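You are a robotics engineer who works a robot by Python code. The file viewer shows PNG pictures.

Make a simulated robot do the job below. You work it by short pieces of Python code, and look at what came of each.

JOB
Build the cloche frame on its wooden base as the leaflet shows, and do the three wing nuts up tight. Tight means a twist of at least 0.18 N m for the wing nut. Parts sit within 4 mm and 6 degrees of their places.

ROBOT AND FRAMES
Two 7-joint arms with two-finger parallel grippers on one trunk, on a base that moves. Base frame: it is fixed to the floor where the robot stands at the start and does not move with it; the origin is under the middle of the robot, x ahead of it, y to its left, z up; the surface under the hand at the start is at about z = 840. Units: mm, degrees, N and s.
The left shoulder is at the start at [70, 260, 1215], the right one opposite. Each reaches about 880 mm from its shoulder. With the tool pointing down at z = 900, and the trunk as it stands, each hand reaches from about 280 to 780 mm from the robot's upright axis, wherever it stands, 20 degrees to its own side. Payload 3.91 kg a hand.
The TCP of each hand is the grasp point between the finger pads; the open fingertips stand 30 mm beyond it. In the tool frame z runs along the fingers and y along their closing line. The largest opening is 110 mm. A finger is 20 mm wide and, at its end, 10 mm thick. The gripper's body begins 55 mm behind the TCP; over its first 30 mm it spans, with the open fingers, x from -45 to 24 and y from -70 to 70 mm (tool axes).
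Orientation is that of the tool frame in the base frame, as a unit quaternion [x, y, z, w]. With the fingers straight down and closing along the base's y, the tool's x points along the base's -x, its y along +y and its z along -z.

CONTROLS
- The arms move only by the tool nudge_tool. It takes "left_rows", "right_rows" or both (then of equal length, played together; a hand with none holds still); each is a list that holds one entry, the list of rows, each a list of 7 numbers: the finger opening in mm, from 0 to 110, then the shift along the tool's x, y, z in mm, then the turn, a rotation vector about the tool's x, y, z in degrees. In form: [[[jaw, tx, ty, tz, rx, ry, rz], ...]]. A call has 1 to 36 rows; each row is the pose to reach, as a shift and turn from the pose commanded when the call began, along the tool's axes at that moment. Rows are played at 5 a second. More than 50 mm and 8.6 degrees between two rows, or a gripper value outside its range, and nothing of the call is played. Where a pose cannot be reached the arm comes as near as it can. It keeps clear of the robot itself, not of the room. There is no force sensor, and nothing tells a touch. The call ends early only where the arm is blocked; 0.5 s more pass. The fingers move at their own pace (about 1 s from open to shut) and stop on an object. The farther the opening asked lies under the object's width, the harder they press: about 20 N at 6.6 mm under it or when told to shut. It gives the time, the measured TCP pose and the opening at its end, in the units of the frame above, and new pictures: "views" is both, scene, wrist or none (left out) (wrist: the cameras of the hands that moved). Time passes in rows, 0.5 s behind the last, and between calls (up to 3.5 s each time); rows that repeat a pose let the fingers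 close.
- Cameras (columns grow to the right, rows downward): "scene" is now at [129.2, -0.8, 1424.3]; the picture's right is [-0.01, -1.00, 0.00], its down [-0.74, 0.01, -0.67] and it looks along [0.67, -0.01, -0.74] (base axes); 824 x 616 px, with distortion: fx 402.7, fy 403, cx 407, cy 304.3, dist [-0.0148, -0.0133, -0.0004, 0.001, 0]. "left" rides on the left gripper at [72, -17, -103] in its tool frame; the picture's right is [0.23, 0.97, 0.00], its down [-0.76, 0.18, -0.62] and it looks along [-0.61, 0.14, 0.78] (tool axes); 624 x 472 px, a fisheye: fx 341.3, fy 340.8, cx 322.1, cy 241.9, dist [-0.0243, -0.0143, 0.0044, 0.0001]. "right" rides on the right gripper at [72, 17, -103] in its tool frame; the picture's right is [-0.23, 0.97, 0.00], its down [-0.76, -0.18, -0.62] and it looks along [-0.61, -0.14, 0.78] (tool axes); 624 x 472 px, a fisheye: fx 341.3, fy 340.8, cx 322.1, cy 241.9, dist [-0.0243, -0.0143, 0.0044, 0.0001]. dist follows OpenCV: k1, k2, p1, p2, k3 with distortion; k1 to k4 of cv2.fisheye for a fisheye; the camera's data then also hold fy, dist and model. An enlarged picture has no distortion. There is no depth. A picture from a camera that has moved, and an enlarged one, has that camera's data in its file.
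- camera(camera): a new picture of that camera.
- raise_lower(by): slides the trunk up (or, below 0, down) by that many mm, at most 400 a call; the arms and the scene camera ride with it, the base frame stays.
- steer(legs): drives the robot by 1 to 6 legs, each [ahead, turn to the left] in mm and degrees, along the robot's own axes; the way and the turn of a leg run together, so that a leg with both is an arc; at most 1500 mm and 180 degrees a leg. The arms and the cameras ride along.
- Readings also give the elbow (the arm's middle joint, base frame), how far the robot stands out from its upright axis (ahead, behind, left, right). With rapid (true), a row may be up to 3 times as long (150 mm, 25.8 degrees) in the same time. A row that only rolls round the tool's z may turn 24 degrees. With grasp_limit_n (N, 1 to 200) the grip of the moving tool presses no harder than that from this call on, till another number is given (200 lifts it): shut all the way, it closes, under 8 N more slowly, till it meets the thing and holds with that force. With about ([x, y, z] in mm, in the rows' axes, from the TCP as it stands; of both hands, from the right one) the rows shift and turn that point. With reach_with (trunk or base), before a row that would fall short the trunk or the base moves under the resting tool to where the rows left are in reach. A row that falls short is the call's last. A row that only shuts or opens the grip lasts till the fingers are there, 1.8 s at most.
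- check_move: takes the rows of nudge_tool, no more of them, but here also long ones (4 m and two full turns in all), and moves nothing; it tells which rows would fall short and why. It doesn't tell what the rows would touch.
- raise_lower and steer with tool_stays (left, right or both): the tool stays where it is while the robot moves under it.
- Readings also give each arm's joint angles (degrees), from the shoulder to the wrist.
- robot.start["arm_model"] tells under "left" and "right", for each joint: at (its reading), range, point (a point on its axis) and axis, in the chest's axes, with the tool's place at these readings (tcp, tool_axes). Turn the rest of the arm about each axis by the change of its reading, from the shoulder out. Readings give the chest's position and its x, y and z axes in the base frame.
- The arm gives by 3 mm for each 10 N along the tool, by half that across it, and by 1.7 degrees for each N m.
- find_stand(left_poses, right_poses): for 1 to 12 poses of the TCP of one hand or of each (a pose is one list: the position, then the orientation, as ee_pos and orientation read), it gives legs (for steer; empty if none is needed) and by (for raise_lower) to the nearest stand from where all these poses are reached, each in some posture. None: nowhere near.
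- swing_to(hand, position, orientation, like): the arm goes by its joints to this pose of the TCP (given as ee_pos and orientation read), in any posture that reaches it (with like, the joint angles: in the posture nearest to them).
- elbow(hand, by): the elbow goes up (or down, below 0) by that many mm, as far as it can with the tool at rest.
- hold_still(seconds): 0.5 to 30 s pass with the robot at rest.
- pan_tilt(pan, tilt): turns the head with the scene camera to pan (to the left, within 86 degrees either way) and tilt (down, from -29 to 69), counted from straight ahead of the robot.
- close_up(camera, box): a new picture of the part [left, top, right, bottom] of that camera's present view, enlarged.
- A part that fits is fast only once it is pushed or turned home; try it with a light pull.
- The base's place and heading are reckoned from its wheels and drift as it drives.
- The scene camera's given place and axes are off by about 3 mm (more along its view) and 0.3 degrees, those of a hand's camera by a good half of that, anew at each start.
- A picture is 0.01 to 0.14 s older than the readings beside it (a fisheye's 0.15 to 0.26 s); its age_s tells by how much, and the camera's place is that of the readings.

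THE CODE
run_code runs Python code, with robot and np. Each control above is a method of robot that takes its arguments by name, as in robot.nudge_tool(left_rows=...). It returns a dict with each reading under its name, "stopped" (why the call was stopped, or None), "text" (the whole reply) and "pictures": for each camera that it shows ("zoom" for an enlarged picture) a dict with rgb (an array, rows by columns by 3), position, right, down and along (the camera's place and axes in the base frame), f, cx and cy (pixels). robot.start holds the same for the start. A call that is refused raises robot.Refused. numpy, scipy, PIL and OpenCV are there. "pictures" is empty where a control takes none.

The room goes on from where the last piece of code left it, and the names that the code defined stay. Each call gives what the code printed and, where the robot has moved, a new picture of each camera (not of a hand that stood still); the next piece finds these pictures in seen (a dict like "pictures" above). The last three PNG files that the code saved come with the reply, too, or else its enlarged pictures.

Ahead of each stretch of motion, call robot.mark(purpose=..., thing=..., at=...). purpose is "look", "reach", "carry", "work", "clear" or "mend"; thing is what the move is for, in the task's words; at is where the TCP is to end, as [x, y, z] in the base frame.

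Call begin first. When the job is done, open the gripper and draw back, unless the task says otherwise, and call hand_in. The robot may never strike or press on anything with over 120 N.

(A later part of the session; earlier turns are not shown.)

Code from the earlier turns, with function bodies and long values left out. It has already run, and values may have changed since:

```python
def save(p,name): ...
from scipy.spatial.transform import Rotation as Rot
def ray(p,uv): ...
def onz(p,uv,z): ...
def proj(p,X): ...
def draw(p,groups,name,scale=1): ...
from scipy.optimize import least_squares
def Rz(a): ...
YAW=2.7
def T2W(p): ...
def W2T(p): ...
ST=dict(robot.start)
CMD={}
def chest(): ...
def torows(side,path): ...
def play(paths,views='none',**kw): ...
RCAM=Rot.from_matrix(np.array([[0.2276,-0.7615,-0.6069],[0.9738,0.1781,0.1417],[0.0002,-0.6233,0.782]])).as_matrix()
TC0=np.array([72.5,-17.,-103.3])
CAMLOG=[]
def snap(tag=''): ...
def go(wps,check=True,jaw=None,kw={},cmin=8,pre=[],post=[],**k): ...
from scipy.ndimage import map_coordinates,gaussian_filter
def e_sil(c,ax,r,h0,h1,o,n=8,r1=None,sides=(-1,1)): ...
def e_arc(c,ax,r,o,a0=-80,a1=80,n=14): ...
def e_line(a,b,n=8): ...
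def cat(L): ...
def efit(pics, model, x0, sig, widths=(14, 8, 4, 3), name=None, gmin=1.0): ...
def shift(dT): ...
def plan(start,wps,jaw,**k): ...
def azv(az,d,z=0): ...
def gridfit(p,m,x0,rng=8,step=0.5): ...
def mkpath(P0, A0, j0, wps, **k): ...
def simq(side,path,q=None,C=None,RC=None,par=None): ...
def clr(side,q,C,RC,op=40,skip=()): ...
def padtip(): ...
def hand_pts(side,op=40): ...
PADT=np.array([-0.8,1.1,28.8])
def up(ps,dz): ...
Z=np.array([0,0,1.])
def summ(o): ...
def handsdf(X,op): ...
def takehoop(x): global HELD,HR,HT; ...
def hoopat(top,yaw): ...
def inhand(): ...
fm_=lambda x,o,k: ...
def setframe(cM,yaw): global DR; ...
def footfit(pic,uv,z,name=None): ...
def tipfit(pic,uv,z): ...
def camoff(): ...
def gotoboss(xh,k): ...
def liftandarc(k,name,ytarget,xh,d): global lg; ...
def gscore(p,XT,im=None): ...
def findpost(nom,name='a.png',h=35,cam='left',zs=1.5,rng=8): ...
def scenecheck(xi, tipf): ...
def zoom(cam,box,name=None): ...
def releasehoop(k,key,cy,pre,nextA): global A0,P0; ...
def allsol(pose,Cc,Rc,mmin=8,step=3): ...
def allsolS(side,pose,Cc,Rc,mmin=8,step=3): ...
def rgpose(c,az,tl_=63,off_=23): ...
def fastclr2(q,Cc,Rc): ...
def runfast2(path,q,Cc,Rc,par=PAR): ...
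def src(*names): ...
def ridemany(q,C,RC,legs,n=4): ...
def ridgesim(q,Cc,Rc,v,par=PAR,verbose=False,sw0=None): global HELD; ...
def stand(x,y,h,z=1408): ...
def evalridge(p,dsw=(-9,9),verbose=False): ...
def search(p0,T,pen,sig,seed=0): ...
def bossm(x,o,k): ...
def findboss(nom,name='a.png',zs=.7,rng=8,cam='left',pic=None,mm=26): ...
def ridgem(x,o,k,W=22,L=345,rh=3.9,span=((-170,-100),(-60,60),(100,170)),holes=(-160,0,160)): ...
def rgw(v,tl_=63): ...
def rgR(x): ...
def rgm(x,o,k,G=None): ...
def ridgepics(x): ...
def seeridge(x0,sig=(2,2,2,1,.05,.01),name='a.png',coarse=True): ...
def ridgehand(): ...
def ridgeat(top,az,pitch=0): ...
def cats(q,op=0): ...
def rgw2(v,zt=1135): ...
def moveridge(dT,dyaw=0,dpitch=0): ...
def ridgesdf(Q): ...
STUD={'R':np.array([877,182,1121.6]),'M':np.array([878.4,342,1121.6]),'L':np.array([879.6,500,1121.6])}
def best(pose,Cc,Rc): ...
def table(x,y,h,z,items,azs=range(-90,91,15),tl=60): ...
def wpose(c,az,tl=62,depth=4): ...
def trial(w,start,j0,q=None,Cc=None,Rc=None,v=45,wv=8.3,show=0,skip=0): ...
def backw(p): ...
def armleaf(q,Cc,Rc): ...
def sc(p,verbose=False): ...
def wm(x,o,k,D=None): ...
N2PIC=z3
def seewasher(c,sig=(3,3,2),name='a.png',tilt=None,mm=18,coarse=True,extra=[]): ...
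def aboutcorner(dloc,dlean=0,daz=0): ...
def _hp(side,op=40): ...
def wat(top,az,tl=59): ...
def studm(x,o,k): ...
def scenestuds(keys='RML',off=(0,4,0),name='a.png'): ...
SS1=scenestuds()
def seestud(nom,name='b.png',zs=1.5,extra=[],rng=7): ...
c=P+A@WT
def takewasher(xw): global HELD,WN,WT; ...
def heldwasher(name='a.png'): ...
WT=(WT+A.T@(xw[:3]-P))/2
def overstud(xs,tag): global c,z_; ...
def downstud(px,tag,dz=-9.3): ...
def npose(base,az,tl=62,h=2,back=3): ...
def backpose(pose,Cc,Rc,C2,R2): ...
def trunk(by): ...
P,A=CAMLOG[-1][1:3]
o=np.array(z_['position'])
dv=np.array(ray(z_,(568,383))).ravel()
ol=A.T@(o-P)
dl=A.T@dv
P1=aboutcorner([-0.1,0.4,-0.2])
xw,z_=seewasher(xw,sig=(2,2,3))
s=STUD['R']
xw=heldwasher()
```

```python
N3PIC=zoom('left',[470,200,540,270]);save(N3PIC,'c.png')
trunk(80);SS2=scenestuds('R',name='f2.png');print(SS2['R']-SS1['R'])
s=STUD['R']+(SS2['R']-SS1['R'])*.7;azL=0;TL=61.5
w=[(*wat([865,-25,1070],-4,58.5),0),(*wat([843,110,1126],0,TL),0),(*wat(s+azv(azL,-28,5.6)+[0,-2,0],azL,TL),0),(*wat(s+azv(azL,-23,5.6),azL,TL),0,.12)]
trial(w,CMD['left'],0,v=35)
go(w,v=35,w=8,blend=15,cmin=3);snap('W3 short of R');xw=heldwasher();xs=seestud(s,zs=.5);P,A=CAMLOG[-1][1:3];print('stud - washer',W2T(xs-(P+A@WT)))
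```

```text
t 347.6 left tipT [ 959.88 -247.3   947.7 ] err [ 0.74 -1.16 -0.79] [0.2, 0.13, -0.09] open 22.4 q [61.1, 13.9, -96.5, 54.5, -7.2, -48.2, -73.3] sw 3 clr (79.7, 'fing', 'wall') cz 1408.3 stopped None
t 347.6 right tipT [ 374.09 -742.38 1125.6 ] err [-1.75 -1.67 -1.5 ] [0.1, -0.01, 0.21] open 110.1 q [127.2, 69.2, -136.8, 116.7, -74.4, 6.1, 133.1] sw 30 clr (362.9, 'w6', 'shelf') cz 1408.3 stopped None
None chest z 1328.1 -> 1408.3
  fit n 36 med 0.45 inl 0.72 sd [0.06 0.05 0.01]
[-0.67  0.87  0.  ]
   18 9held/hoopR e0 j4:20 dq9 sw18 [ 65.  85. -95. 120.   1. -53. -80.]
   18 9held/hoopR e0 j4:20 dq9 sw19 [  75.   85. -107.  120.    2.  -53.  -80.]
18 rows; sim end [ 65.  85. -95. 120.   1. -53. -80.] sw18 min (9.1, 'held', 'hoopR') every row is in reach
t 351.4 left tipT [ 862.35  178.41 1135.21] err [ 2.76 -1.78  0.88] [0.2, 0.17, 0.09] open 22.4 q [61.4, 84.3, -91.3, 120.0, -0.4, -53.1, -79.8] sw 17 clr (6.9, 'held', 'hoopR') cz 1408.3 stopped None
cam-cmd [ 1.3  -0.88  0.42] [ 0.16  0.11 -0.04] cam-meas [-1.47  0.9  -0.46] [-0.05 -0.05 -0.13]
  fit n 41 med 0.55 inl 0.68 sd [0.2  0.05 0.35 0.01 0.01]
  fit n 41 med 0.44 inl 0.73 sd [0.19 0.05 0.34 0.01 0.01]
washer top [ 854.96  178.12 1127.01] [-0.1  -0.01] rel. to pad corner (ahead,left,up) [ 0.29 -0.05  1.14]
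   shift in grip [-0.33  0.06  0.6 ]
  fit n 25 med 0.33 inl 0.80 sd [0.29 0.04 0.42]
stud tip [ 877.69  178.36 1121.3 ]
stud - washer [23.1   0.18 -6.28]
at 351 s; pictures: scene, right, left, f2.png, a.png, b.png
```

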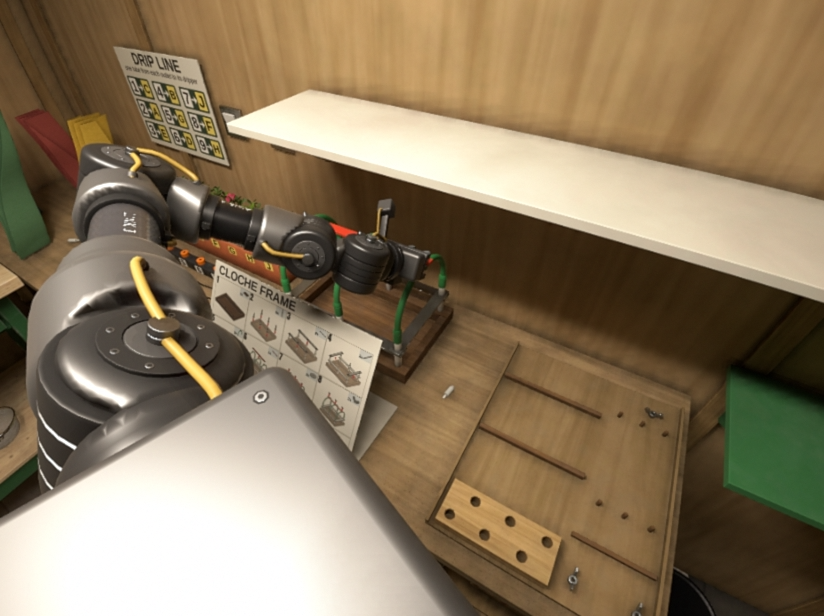

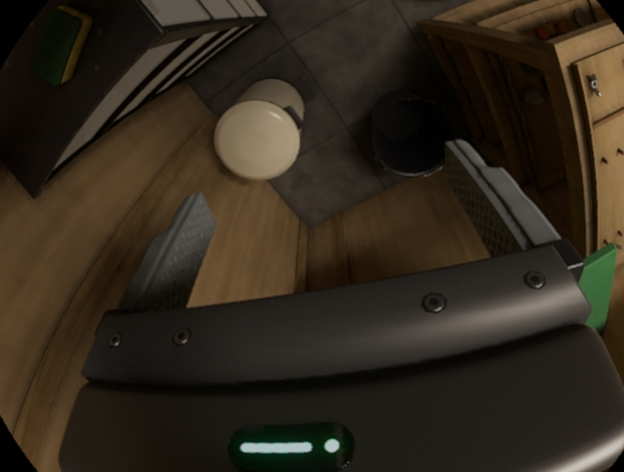

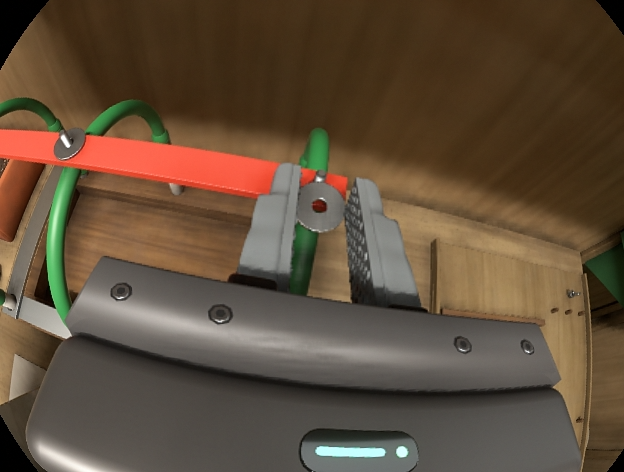

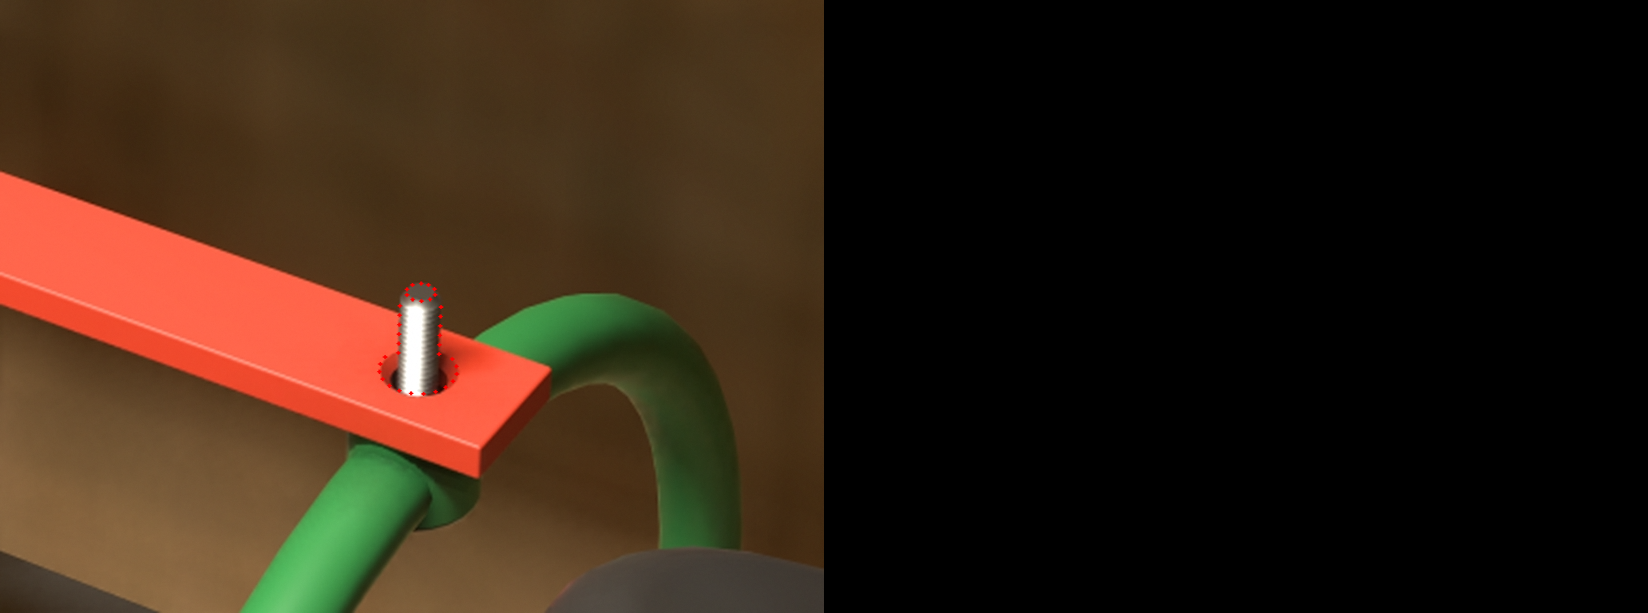

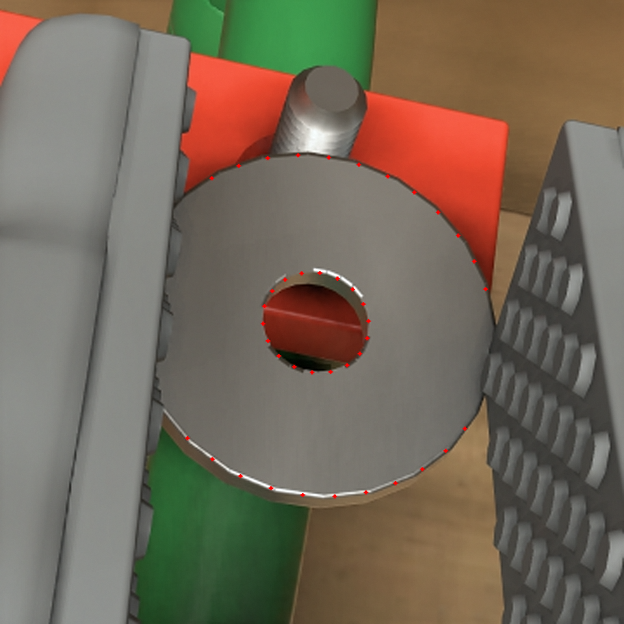

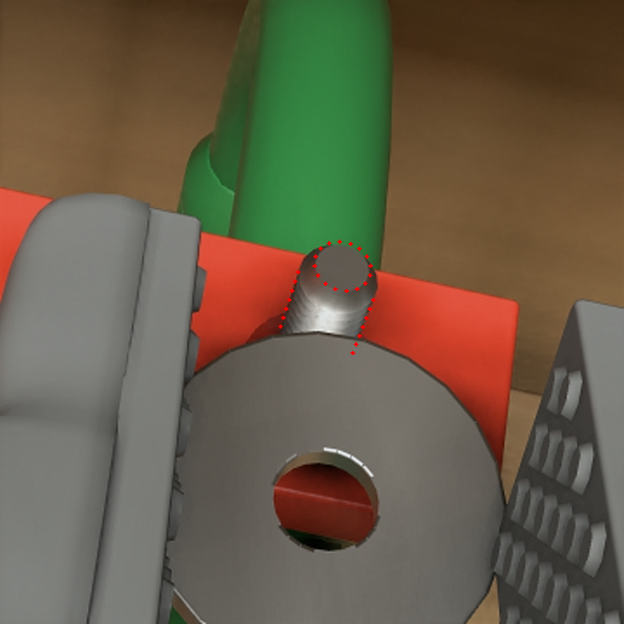

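```python
overstud(xs+[0,0,0.4],'W3 over R')
```

```text
6 rows; sim end [ 62.  83. -91. 116.  -3. -51. -79.] sw17 min (2.9, 'held', 'hoopR') every row is in reach
t 352.9 left tipT [ 883.93  179.49 1132.51] err [ 1.24 -0.88  0.26] [0.2, 0.17, 0.09] open 22.4 q [62.3, 82.3, -89.9, 115.6, -3.8, -50.8, -78.1] sw 16 clr (4.9, 'cam', 'lamp') cz 1408.4 stopped None
cam-cmd [1.85 0.38 1.31] [ 0.09  0.03 -0.06] cam-meas [0.61 1.26 1.04] [-0.11 -0.14 -0.15]
[ 878.27  179.59 1126.41] [ 877.69  178.36 1121.7 ] expected tip pixel [305.57 347.36]
at 353 s; pictures: scene, left, a.png
```

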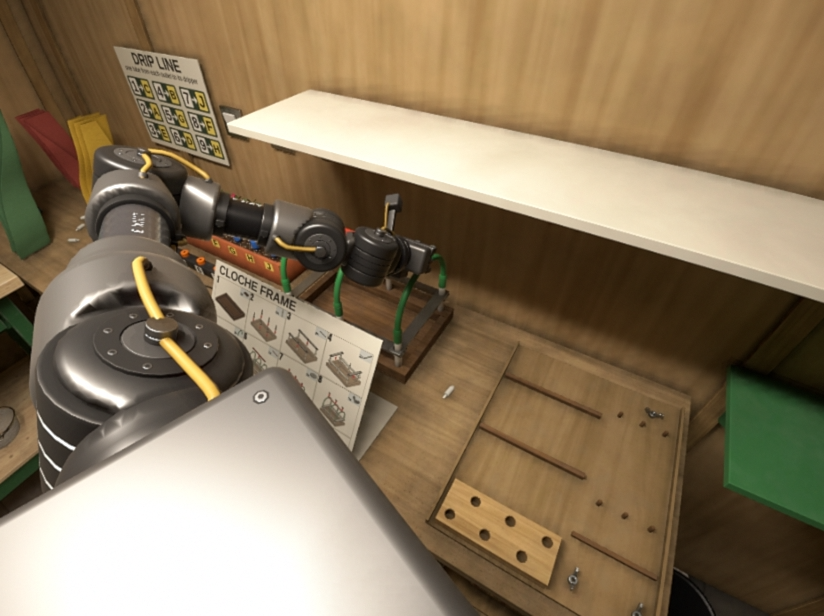

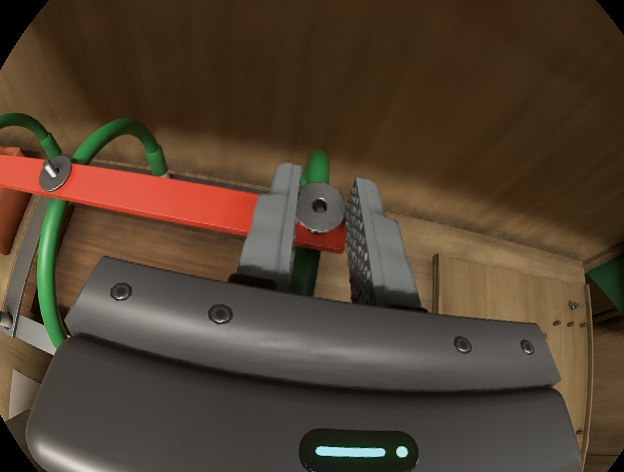

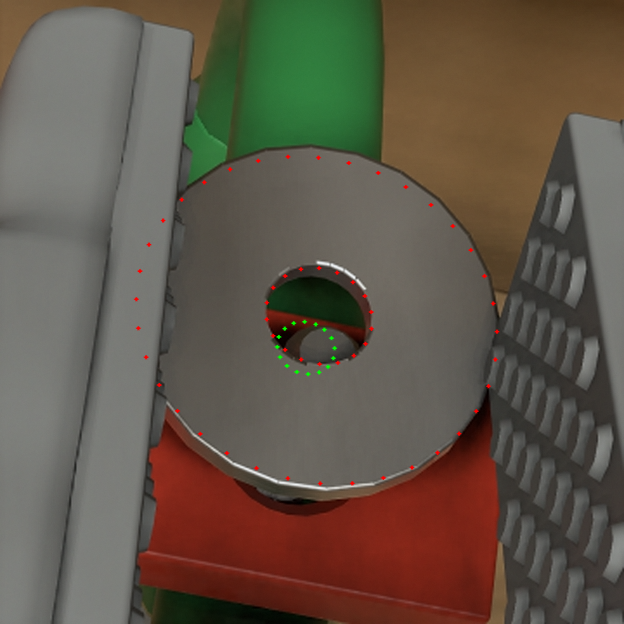

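```python
xs=xs+[0,0,0.4];d=W2T(onz(z_,(327,355),c[2]-4.3)-c);print(d)
go([(*shift([d[0],d[1],-2]),0)],v=2,cmin=-50);snap('W3 over R b')
P,A=CAMLOG[-1][1:3];c=P+A@WT;u=proj(CAMLOG[-1][-1],c);z_=zoom('left',[u[0]-22,u[1]-22,u[0]+22,u[1]+22]);o=np.array(z_['position']);xs=c-[0,0,2.4]
draw(z_,[wm(c,o,0)[0],e_arc(xs,Z,2.0,o,-180,160,16)[0]],'a.png');print(W2T(c),proj(z_,xs))
```

```text
[-0.49 -1.47 -4.3 ]
4 rows; sim end [ 62.  82. -90. 116.  -2. -51. -79.] sw17 min (6.8, 'cam', 'lamp') every row is in reach
t 353.9 left tipT [ 882.57  178.29 1130.81] err [ 0.37 -0.64  0.56] [0.14, 0.17, 0.19] open 22.4 q [61.9, 82.0, -90.2, 115.7, -2.8, -51.2, -78.6] sw 17 clr (7.5, 'fing', 'hoopR') cz 1408.4 stopped None
cam-cmd [0.94 0.49 0.02] [0.11 0.12 0.07] cam-meas [ 0.57  1.13 -0.55] [-0.03 -0.05 -0.12]
[ 876.84  178.27 1123.09] [312.02 331.74]
at 354 s; pictures: scene, a.png
```

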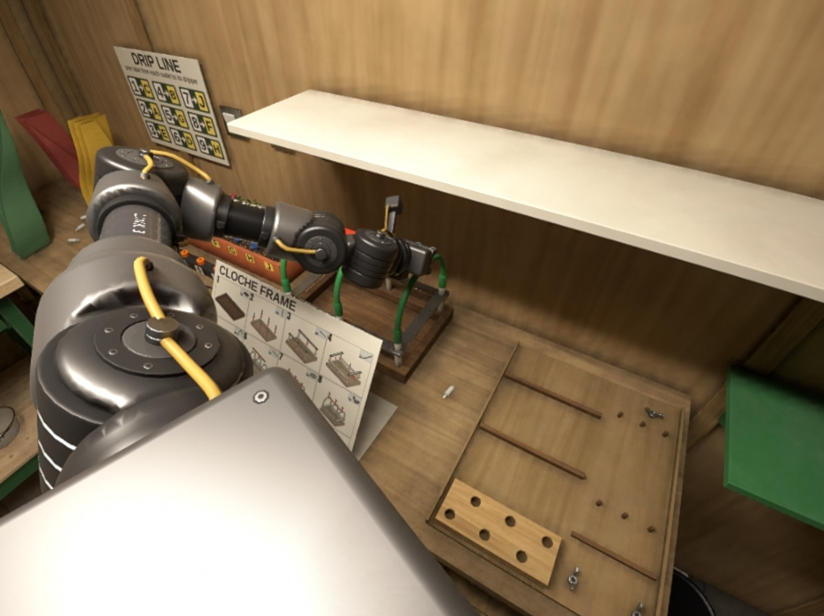

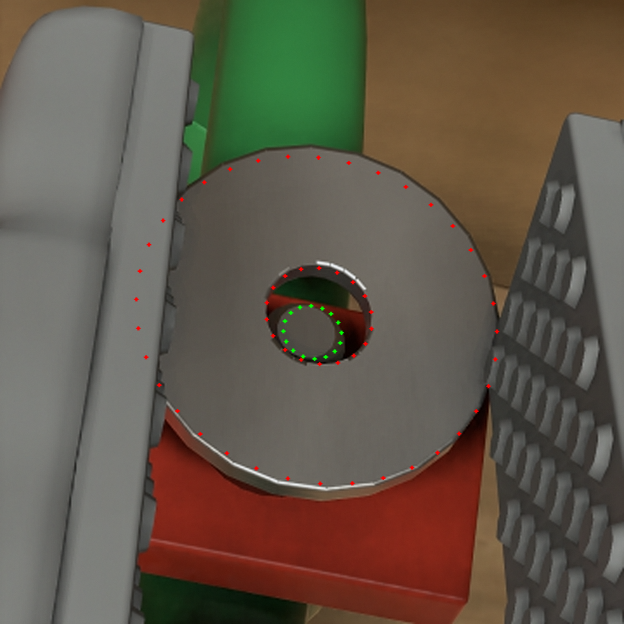

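```python
downstud((307,332),'W3 on R',-10)
```

```text
[-0.09  0.34 -2.4 ]
5 rows; sim end [ 61.  81. -91. 115.   1. -51. -81.] sw17 min (2.8, 'held', 'ridge') every row is in reach
t 355.2 left tipT [ 883.44  179.72 1118.91] err [ 1.32  0.55 -1.34] [0.2, 0.17, 0.09] open 22.4 q [60.4, 81.4, -90.9, 114.7, 0.4, -50.8, -80.3] sw 17 clr (2.2, 'held', 'ridge') cz 1408.4 stopped None
cam-cmd [1.18 0.63 0.12] [0.07 0.12 0.27] cam-meas [-0.14  0.08  1.46] [-0.13 -0.05  0.18]
[ 877.01  178.74 1113.2 ]
at 355 s; pictures: scene, left, a.png
```

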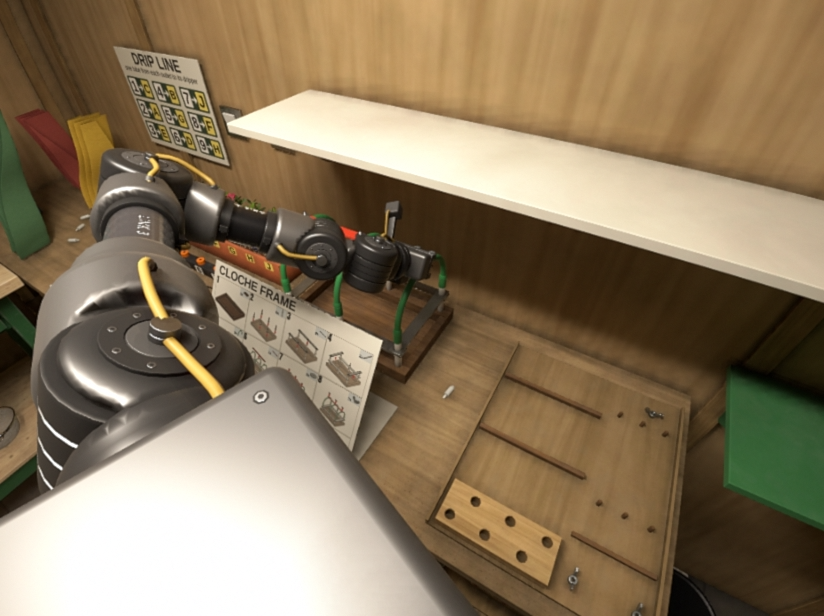

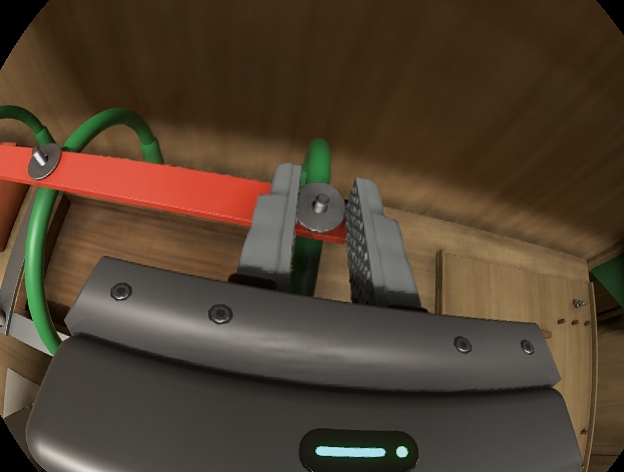

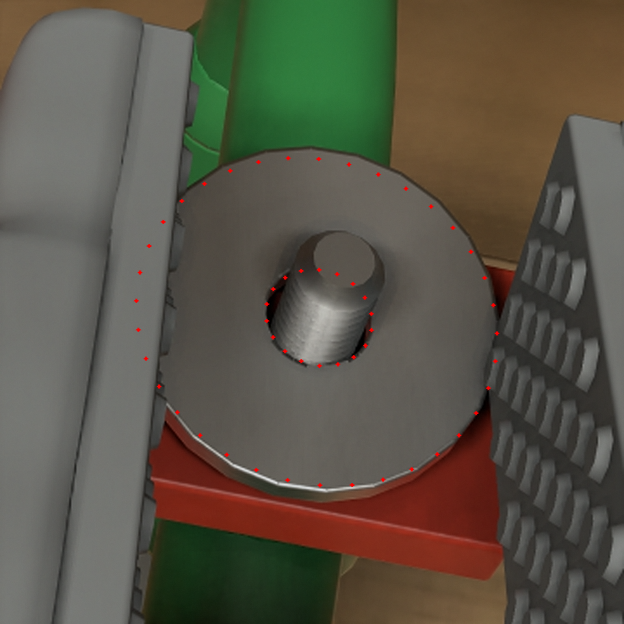

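```python
STUD['R'][:2]=[877.2,178.6]
near={1:[(331,378),(438,368),(497,402),(458,450),(345,443),(297,420)],-1:[(226,302),(235,219),(191,178),(129,205),(142,296),(178,330)]}
back={1:[(338,358),(449,346),(510,380)],-1:[None,(249,198),(205,158)]}
o=np.array(N2PIC['position']);c0=onz(N2PIC,(284,331),859)
def f(p):
    c=np.array([p[0],p[1],849.5]);R=Rz(p[2]);t=p[3];V=p[4:16].reshape(6,2);r=[]
    for s in(1,-1):
        for i,u in enumerate(near[s]):r+=list(proj(N2PIC,c+R@[-s*V[i,0],t/2,V[i,1]])-u)
        for i,u in enumerate(back[s]):
            if u:r+=list(proj(N2PIC,c+R@[-s*V[i,0],-t/2,V[i,1]])-u)
    r+=list(proj(N2PIC,c+[0,0,p[16]])-(284,331));r.append((V[0,1]-p[16])*5)
    X=e_arc(c,Z,p[17],o,-20,20,3)[0];r.append(np.hypot(V[0,0],t/2)*5-p[17]*5-(-0.5*5));dv=(o-c)*[1,1,0];dv/=np.linalg.norm(dv);r+=list((proj(N2PIC,c+dv*p[17]+[0,0,.3])-(193,415))*.7)
    return r
sol=least_squares(f,[c0[0],c0[1],YAW,3.5,7,9,15,16,20,16,20,8,12,2,7,2,9,7]);p=sol.x;print(W2T([p[0],p[1],849.5]),p[2]-YAW,'t',p[3],p[4:16].reshape(6,2),'hub h',p[16],'r',p[17],np.abs(sol.fun).max())
c=np.array([p[0],p[1],849.5]);x=efit([N2PIC],lambda x,o,k:cat([e_arc(c+[x[0],x[1],x[2]],Z,x[3],o,110,250,12),e_arc(c+[x[0],x[1],x[2]],Z,x[4],o,100,260,10),e_arc(c+[x[0],x[1],0.3],Z,x[5],o,-70,60,14),e_sil(c+[x[0],x[1],0],Z,x[5],1.5,3.5,o,3)]),[0,0,p[16],6.6,3.2,7],[.3,.3,1,1,1,1],widths=(8,5,3),name='a.png');print(x)
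save(N3PIC,'b.png')
```

```text
[ 552.25 -374.04  849.5 ] -0.44684640037855594 t 2.9175389219031005 [[ 5.84  9.34]
 [11.13 18.2 ]
 [16.75 19.11]
 [18.69 11.78]
 [11.81  3.77]
 [ 7.06  2.74]] hub h 9.336594214194562 r 6.517180462997607 4.016835447908875
  fit n 42 med 0.23 inl 0.95 sd [0.02 0.05 0.1  0.07 0.05 0.03]
[-0.06 -0.37  9.08  6.36  3.37  6.98]
at 355 s; pictures: a.png, b.png
```

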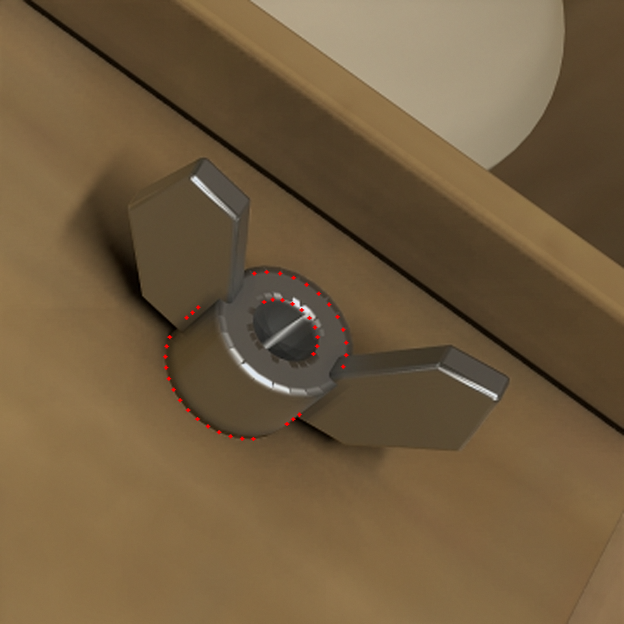

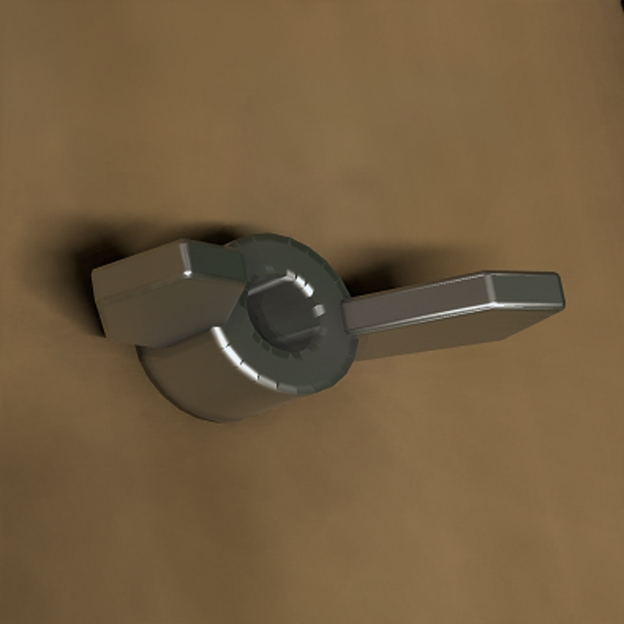

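```python
P,A=CAMLOG[-1][1:3];zc=zoom('scene',[372,190,414,234]);X=hand_pts('left',22)['cam']@A.T+P;draw(zc,[X],'a.png');print(zc['rgb'].shape,TC0,RCAM)
u=proj(zc,P+A@TC0);print(u)
```

```text
(613, 824, 3) [  72.5  -17.  -103.3] [[ 0.23 -0.76 -0.61]
 [ 0.97  0.18  0.14]
 [ 0.   -0.62  0.78]]
[479.14 355.59]
at 355 s; pictures: a.png
```

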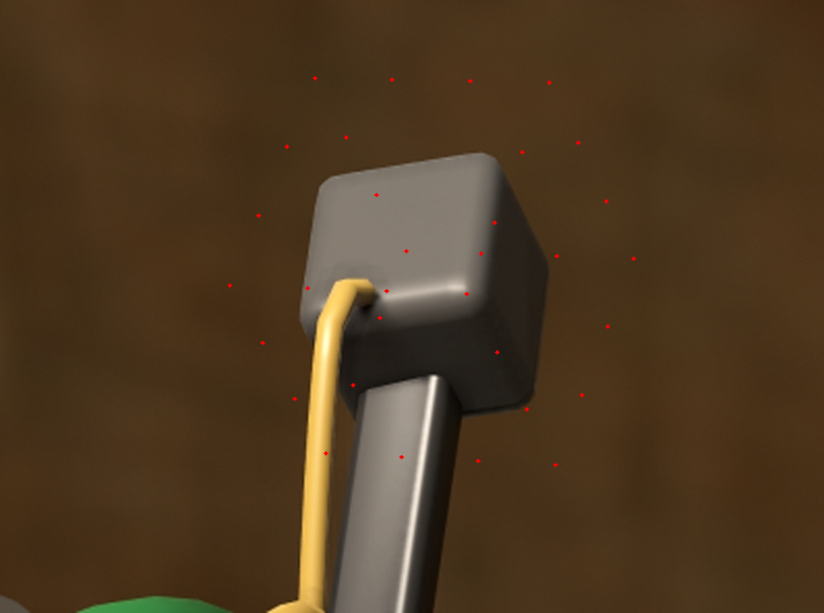

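```python
ND=dict(rh=7.0,hh=9.2,rb=3.4,t=3.0,V=np.array([[5.9,9.3],[11.1,18.3],[16.75,19.1],[18.7,11.8],[11.8,3.8],[7.0,2.7]]))
N3n=W2T(onz(N3PIC,(288,313),858.7))-[0,0,9.2];wd_=W2T(onz(N3PIC,(560,290),868.5))-W2T(onz(N3PIC,(185,258),868.5));print(N3n,np.degrees(np.arctan2(-wd_[1],-wd_[0])))
HELD=None;P0,A0=CMD['left'];pn=npose(N3n,-5,62,2,5);C,RC=chest()
w=[(P0+T2W([-22,0,10]),A0,33,.6),(*wat([848,100,1122],0,61.5),48),(*up(pn,36+130),48)]
pth,res=trial(w,(P0,A0),33,skip=1)
for o in res:
    q=o[-1][0];print(clr('left',q,C-[0,0,130],RC,48));print(summ(simq('left',mkpath(*up(pn,36),48,[(*pn,48)],v=12),q,C-[0,0,130],RC)))
robot.mark(purpose='clear',thing='third washer',at=w[0][0].round().tolist())
play({'left':[(33,P0,A0)]+mkpath(P0,A0,33,[(*w[0][:2],33)],v=16)},grasp_limit_n=200);snap('W3 released')
z_=zoom('left',[270,130,370,230]);save(z_,'b.png')
robot.mark(purpose='reach',thing='first wing nut',at=pn[0].round().tolist())
go(w[1:],v=47,w=8.3,blend=15,cmin=5,jaw=33)
q=np.array(ST['left_joint angles']);C,RC=chest();m=clr('left',q,C-[0,0,130],RC,48);print(m)
```

```text
[ 942.27 -355.68  849.5 ] 86.85201849012772
   16 17fing/ridge e0 j2:20 dq12 sw-4 [ 65.  -2. -92.  41.  -8. -57. -76.]
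   16 17fing/ridge e0 j2:20 dq12 sw-2 [ 65.  -3. -93.  41.  -9. -56. -74.]
(27.4, 'fing', 'rimR')
4fing/rimR e0 j2:15 dq4 sw-3
(27.4, 'fing', 'rimR')
4fing/rimR e0 j2:15 dq4 sw-1
t 357.0 left tipT [ 860.83  180.18 1129.01] err [ 0.71  1.02 -1.24] [0.2, 0.17, 0.09] open 33.4 q [59.8, 84.1, -90.8, 119.7, 1.3, -53.2, -81.0] sw 18 clr (18.1, 'fing', 'ridge') cz 1408.4 stopped None
cam-cmd [ 0.63 -0.58 -0.65] [ 0.19  0.16 -0.03] cam-meas [-0.08 -1.59  0.59] [-0.02 -0.   -0.12]
14 rows; sim end [ 65.  -2. -92.  41.  -7. -57. -76.] sw-4 min (19.0, 'fing', 'ridge') every row is in reach
t 360.4 left tipT [ 955.57 -353.81 1025.33] err [ 2.2   1.58 -0.96] [0.17, 0.4, 0.26] open 48.3 q [65.8, -2.8, -93.5, 40.3, -10.3, -55.7, -72.2] sw -1 clr (74.3, 'fing', 'green') cz 1408.5 stopped None
(26.4, 'fing', 'rimR')
at 360 s; pictures: scene, left, b.png
```

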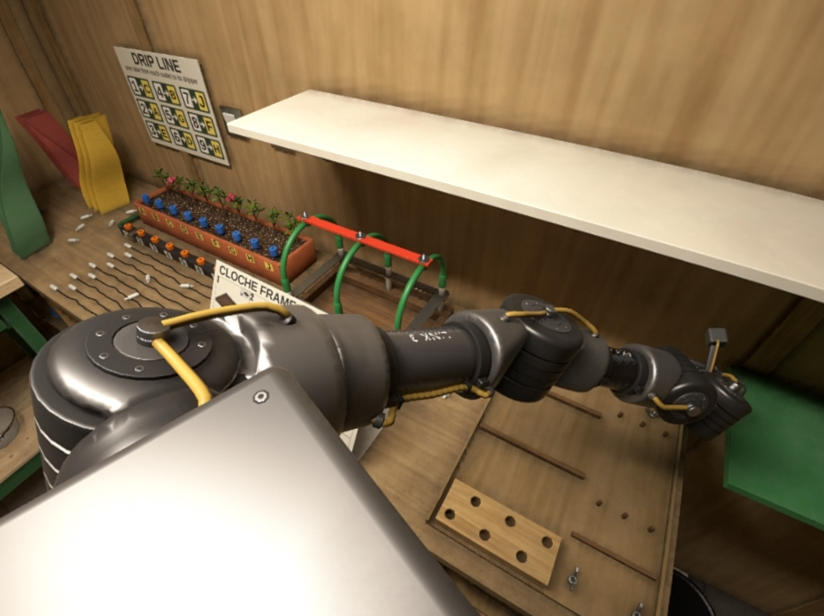

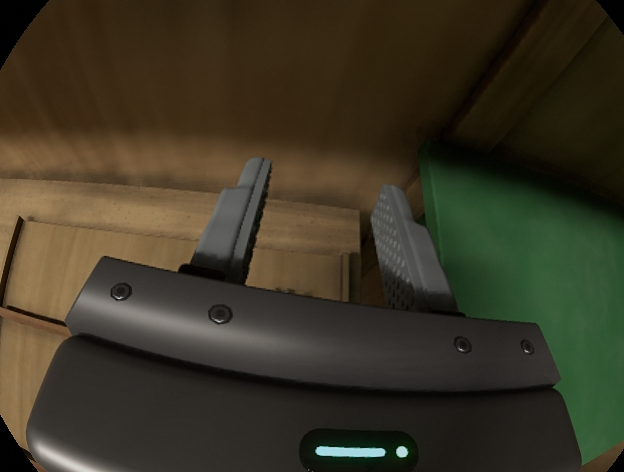

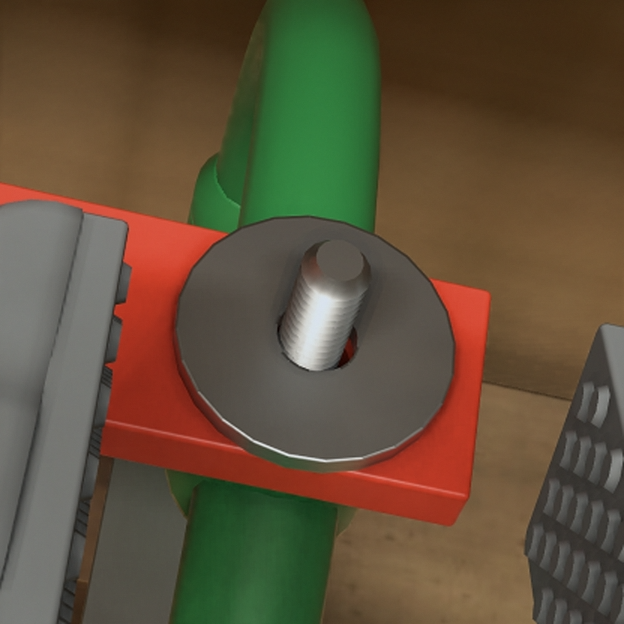

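```python
snap('high over N3');pl=CAMLOG[-1][-1];S_=robot.camera(camera='scene')['pictures']['scene']
zg=zoom('left',[385,125,505,245]);save(zg,'a.png')
for z in(955,965):print([W2T(onz(pl,u,z)).round(0) for u in[(421,147),(426,215)]],[W2T(onz(S_,u,z)).round(0) for u in[(724,425),(724,485)]])
P,A=CAMLOG[-1][1:3]
X=W2T(np.array([P+A@[x_,y_,z] for x_ in(-20,24) for y_ in(-70,70) for z in(-55,-105)]));print(X[X[:,1].argmin()])
print([clr('left',q,C-[0,0,dz],RC,48) for dz in range(40,131,15)])
```

```text
cam-cmd [ 1.29  1.18 -0.26] [0.16 0.34 0.12] cam-meas [-0.91 -0.41  0.7 ] [-0.01 -0.06 -0.14]
[array([1054., -451.,  955.]), array([ 988., -446.,  955.])] [array([ 895., -443.,  955.]), array([ 770., -445.,  955.])]
[array([1045., -445.,  965.]), array([ 982., -440.,  965.])] [array([ 886., -438.,  965.]), array([ 763., -440.,  965.])]
[ 885.51 -418.79 1087.36]
[(54.1, 'fing', 'green'), (44.0, 'body', 'green'), (37.1, 'body', 'green'), (35.2, 'body', 'green'), (34.5, 'body', 'green'), (33.9, 'body', 'green'), (26.4, 'fing', 'rimR')]
at 360 s; pictures: a.png
```

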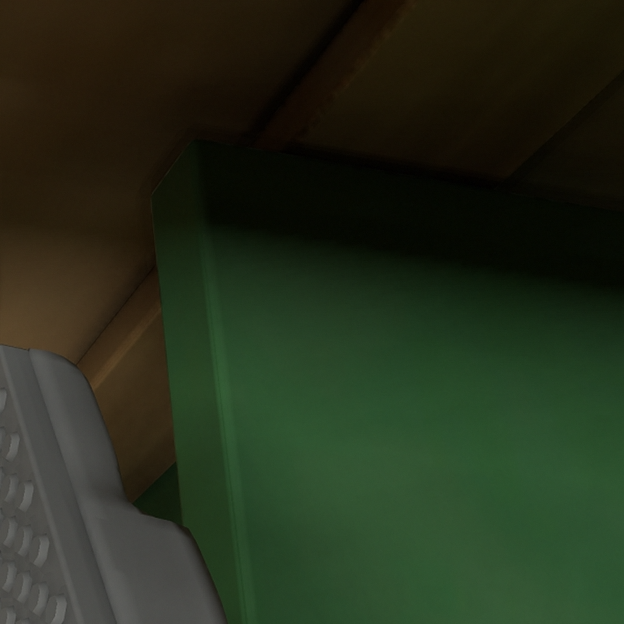

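```python
trunk(-130);snap('over N3')
def nutR(x):return Rot.from_rotvec(np.radians([x[4],x[5],0])).as_matrix()@Rz(x[3]) if len(x)>4 else Rz(x[3])
def nutsdf(Q,x):
    L=(Q-x[:3])@nutR(x);r=np.hypot(L[:,0],L[:,1]);dh=np.maximum(np.maximum(r-ND['rh']+.3,ND['rb']-.4-r),np.abs(L[:,2]-ND['hh']/2)-ND['hh']/2+.2)
    V=ND['V'];p2=np.c_[np.abs(L[:,0]),L[:,2]];E=np.roll(V,-1,0)-V;N=np.c_[-E[:,1],E[:,0]];N/=np.linalg.norm(N,axis=1)[:,None]
    dw=np.maximum(((p2[:,None,:]-V[None])*N[None]).sum(2).max(1),np.abs(L[:,1])-ND['t']/2)+.2
    return np.minimum(dh,dw)
def nutm(x,o,k):
    R=nutR(x);c=np.array(x[:3]);f=lambda v:c+R@np.array(v,float);n=R[:,2];V=ND['V'];t=ND['t']/2-.1;L=[]
    L+=[e_arc(f([0,0,ND['hh']-.25]),n,ND['rh']-.15,o,100,260,14),e_arc(f([0,0,ND['hh']-.1]),n,ND['rh']-.45,o,-80,80,14),e_arc(f([0,0,.3]),n,ND['rh'],o,-75,75,14),e_arc(f([0,0,ND['hh']-.3]),n,ND['rb']-.2,o,-100,100,10)]
    for s in(-1,1):
        for b in(-1,1):
            for i,m_ in((0,5),(1,4),(2,4),(3,4)):
                a0,a1=V[i]+.12*(V[i+1]-V[i]),V[i]+.88*(V[i+1]-V[i]);L.append(e_line(f([s*a0[0],b*t,a0[1]]),f([s*a1[0],b*t,a1[1]]),m_))
    return cat(L)
def vis2(X,o,fs,eps=.0):
    d=o-X;d/=np.linalg.norm(d,axis=1)[:,None];ok=np.ones(len(X),bool)
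    for s in np.r_[np.arange(.8,26,.5),np.arange(26,110,2.)]:
        for f in fs[:(None if s<26 else -1)]:ok&=f(X+d*s)>eps
    return ok
def seenut(x0,sig=(2,2,2,10),name='a.png',coarse=True,hand=True,mm=23):
    p=CAMLOG[-1][-1];x=np.array(x0,float);u=proj(p,x[:3]+[0,0,10]);h=mm*p['f']/np.linalg.norm(x[:3]+[0,0,10]-p['position']);z_=zoom('left',[u[0]-h,u[1]-h,u[0]+h,u[1]+h]);o=np.array(p['position'])
    fs=lambda:([lambda Q:handsdf(Q,ST['left_opening'])] if hand else [])+[lambda Q:nutsdf(Q,x)]
    if coarse:
        im=gaussian_filter(np.sqrt(z_['rgb'].astype(float))*16,(1.5,1.5,0));ms=vis2(nutm(x,o,0)[0],o,fs());m=lambda x,o,k:tuple(v[ms] for v in nutm(x,o,k))
        cs=[gridfit(z_,m,x+np.eye(len(x))[3]*a,3.5,.25) for a in np.linspace(-1,1,9)*min(sig[3],12)];x=max(cs,key=lambda c:gscore(z_,m(c,o,0),im))
    for wd in((7,5),(4,3)):
        ms=vis2(nutm(x,o,0)[0],o,fs());x=efit([z_],lambda x,o,k:tuple(v[ms] for v in nutm(x,o,k)),x,sig,widths=wd,name=name)
    P,A=CAMLOG[-1][1:3];az=np.degrees(np.arctan2(A[1,2],A[0,2]));cor=P+A@(PADT-[10,0,0])
    print('nut base',W2T(x[:3]),'wings %.1f (rel. hand %.1f)'%(x[3]-YAW,x[3]-az),x[4:],'rel. to pad corner',(x[:3]-cor)@Rz(az));return x,z_
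xn,z_=seenut(np.r_[T2W(N3n),YAW+90],sig=(3,3,1.5,10))
```

```text
t 362.6 left tipT [ 954.76 -354.66  896.4 ] err [1.36 0.82 0.04] [0.12, 0.25, 0.1] open 48.3 q [65.4, -2.9, -92.8, 39.9, -9.1, -55.6, -73.6] sw -2 clr (26.7, 'fing', 'rimR') cz 1279.1 stopped None
t 362.6 right tipT [ 373.79 -741.43  997.1 ] err [-2.1  -0.65  0.  ] [-0.03, -0.11, 0.21] open 110.1 q [127.1, 69.4, -136.8, 116.9, -74.3, 5.9, 133.1] sw 30 clr (307.2, 'fing', 'rimN') cz 1279.1 stopped None
None chest z 1408.5 -> 1279.1
cam-cmd [0.36 0.4  0.63] [0.15 0.25 0.22] cam-meas [-1.   -0.42  0.59] [0.02 0.01 0.12]
  fit n 104 med 0.78 inl 0.54 sd [0.07 0.02 0.17 0.07]
  fit n 96 med 0.64 inl 0.67 sd [0.08 0.03 0.19 0.08]
nut base [ 939.57 -353.42  850.52] wings 87.1 (rel. hand 91.8) [] rel. to pad corner [ -8.1    1.5  -37.52]
at 363 s; pictures: scene, right, left, a.png
```

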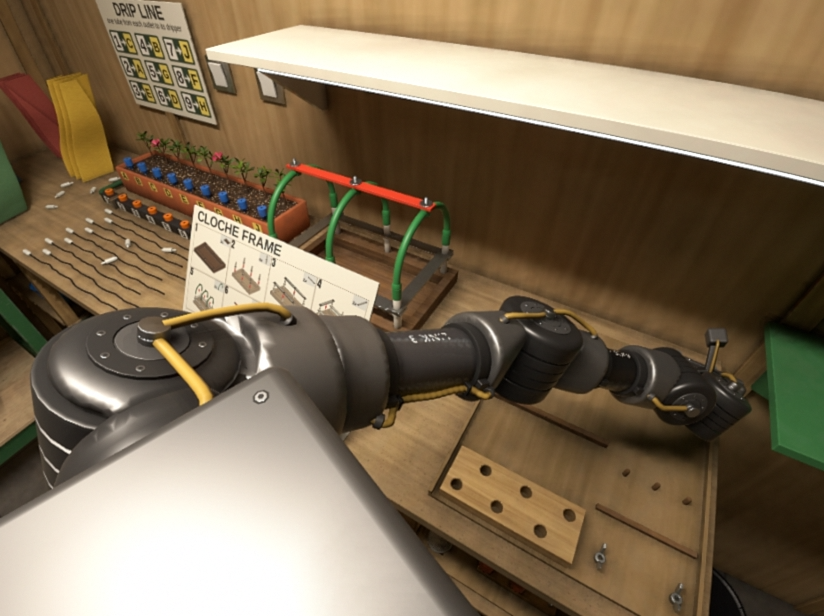

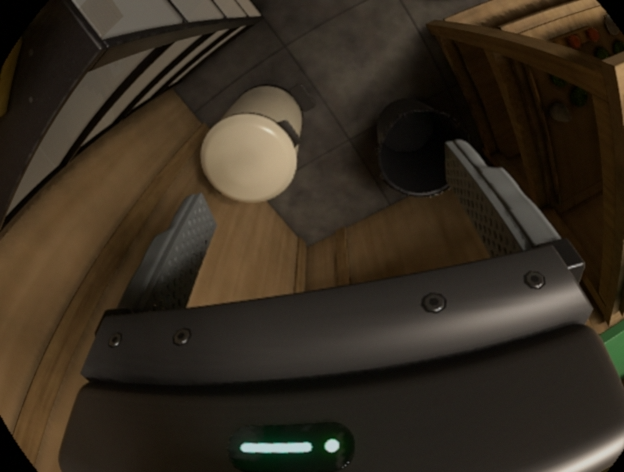

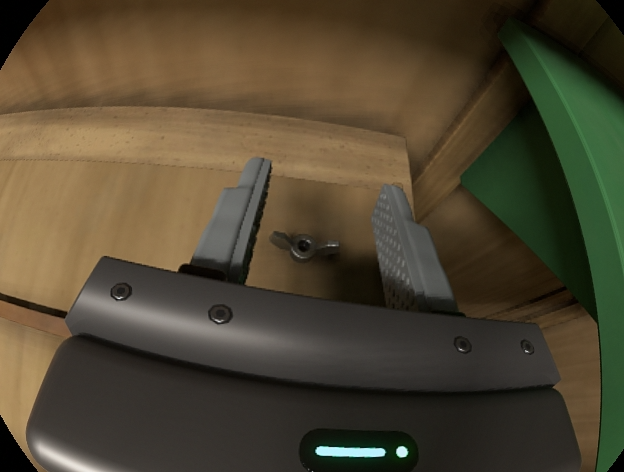

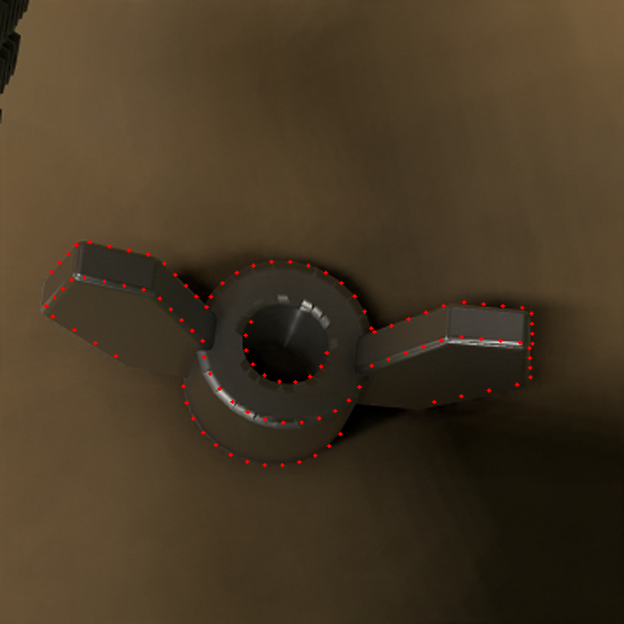

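```python
P1=aboutcorner([-3.1,1.5,-35.0],0,1.0)
go([(*up(P1,16),48),(*up(P1,3),48,.6),(*P1,48,.12)],v=18,blend=3,cmin=2);snap('astride N3');xn,z_=seenut(xn,sig=(2,2,2,3))
```

```text
6 rows; sim end [ 62.  -7. -95.  31.  -5. -52. -74.] sw-2 min (6.0, 'fing', 'rimR') every row is in reach
t 363.8 left tipT [ 952.34 -352.26  860.73] err [ 1.96  1.53 -0.56] [0.18, 0.4, -0.33] open 48.3 q [62.4, -7.0, -95.6, 30.2, -5.6, -50.5, -73.4] sw -1 clr (6.0, 'fing', 'rimR') cz 1279.1 stopped None
cam-cmd [ 0.91 -0.75 -1.17] [ 0.17  0.25 -0.38] cam-meas [-1.06 -2.28 -0.61] [-0.01 -0.15 -0.05]
  fit n 19 med 0.84 inl 0.47 sd [0.19 0.03 0.36 0.19]
  fit n 15 med 0.53 inl 0.87 sd [0.22 0.03 0.4  0.22]
nut base [ 938.33 -349.95  850.43] wings 90.2 (rel. hand 94.5) [] rel. to pad corner [-7.13  4.7  -0.8 ]
at 364 s; pictures: scene, left, a.png
```

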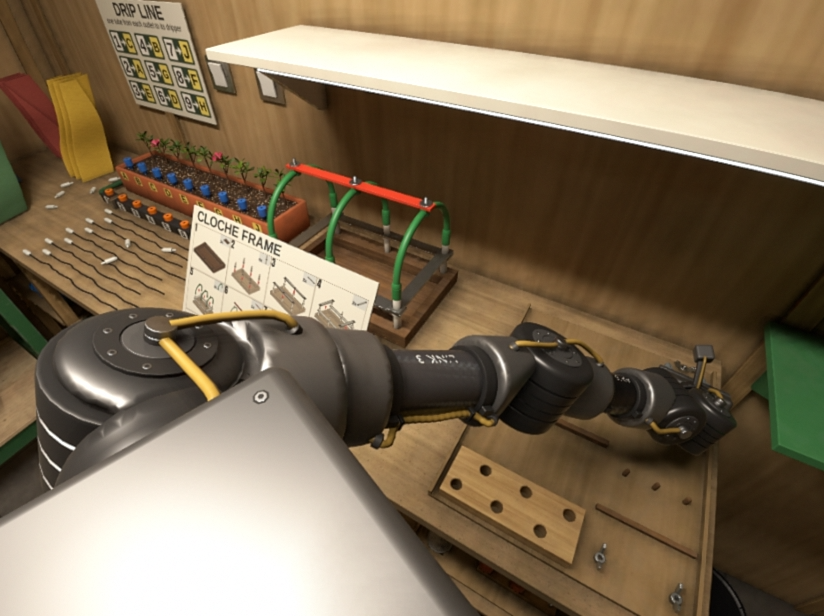

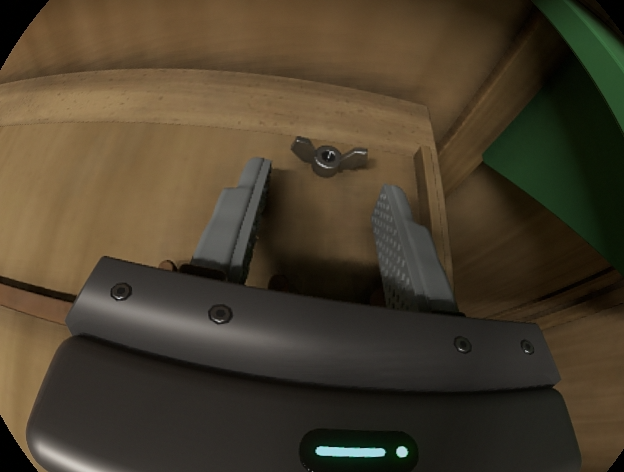

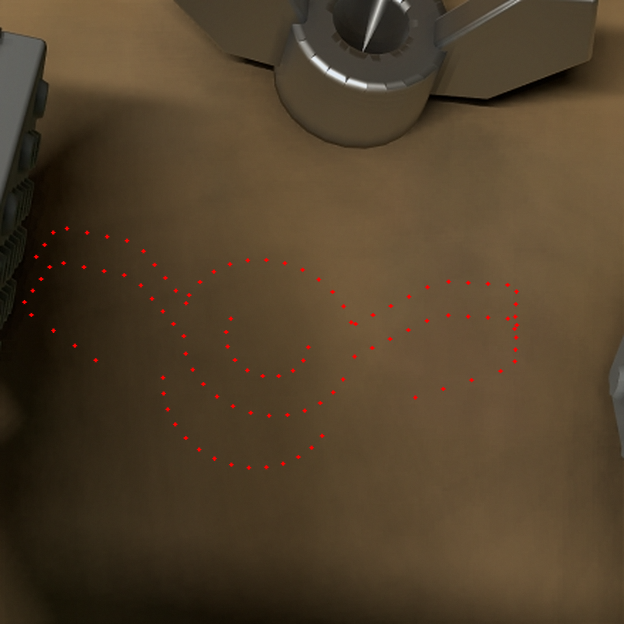

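```python
pl=CAMLOG[-1][-1];c=onz(pl,(328,155),858.9)-[0,0,9.2];print(W2T(c))
xn,z_=seenut(np.r_[c,YAW+85],sig=(3,3,1.5,12));print('tray edge',W2T(onz(pl,(330,138),849.5)),'pegs',[W2T(onz(pl,u,862)).round() for u in[(168,265),(280,281)]])
C,RC=chest();q=np.array(ST['left_joint angles'])
for az in(-4,-8,-12):
    pn=npose(W2T(xn[:3])-camoff(),az,62,2,5);o=simq('left',plan(CMD['left'],[(*pn,48)],48,v=8));print(az,summ(o),o[-1][0].round(),robot.check_move(left_rows=[torows('left',plan(CMD['left'],[(*pn,48)],48,v=8))])['text'])
```

```text
[ 970.44 -356.99  849.7 ]
  fit n 109 med 0.89 inl 0.43 sd [0.09 0.02 0.12 0.1 ]
  fit n 99 med 0.77 inl 0.56 sd [0.09 0.02 0.12 0.11]
nut base [ 971.14 -357.8   847.75] wings 88.2 (rel. hand 92.5) [] rel. to pad corner [26.17 -0.67 -3.48]
tray edge [ 989.67 -359.65  849.5 ] pegs [array([ 907., -295.,  862.]), array([ 906., -339.,  862.])]
-4 4fing/rimR e11 j2:8 dq12 sw-10 [ 61.  -7. -89.  26.   0. -47. -83.] left hand would fall short: row 4, 5, 6 (row 4: the arm is stretched; short by 9.0 mm and 0.0 degrees; the last pose is in reach with the trunk moved by -50.0 mm; with reach_with the robot looks for a place from which the rows are in reach)
-8 5fing/rimR e5 j4:2 dq11 sw170 [ 61. -16. -90.   5.   0. -31. -84.] left hand would fall short: row 4, 5, 6 (row 4: the arm is stretched; short by 4.0 mm and 0.0 degrees; the last pose is in reach with the trunk moved by -50.0 mm; with reach_with the robot looks for a place from which the rows are in reach)
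-12 5fing/rimR e0 j2:13 dq4 sw5 [ 63. -10. -97.  17.  -4. -34. -78.] every row is in reach
at 364 s; pictures: scene, a.png
```

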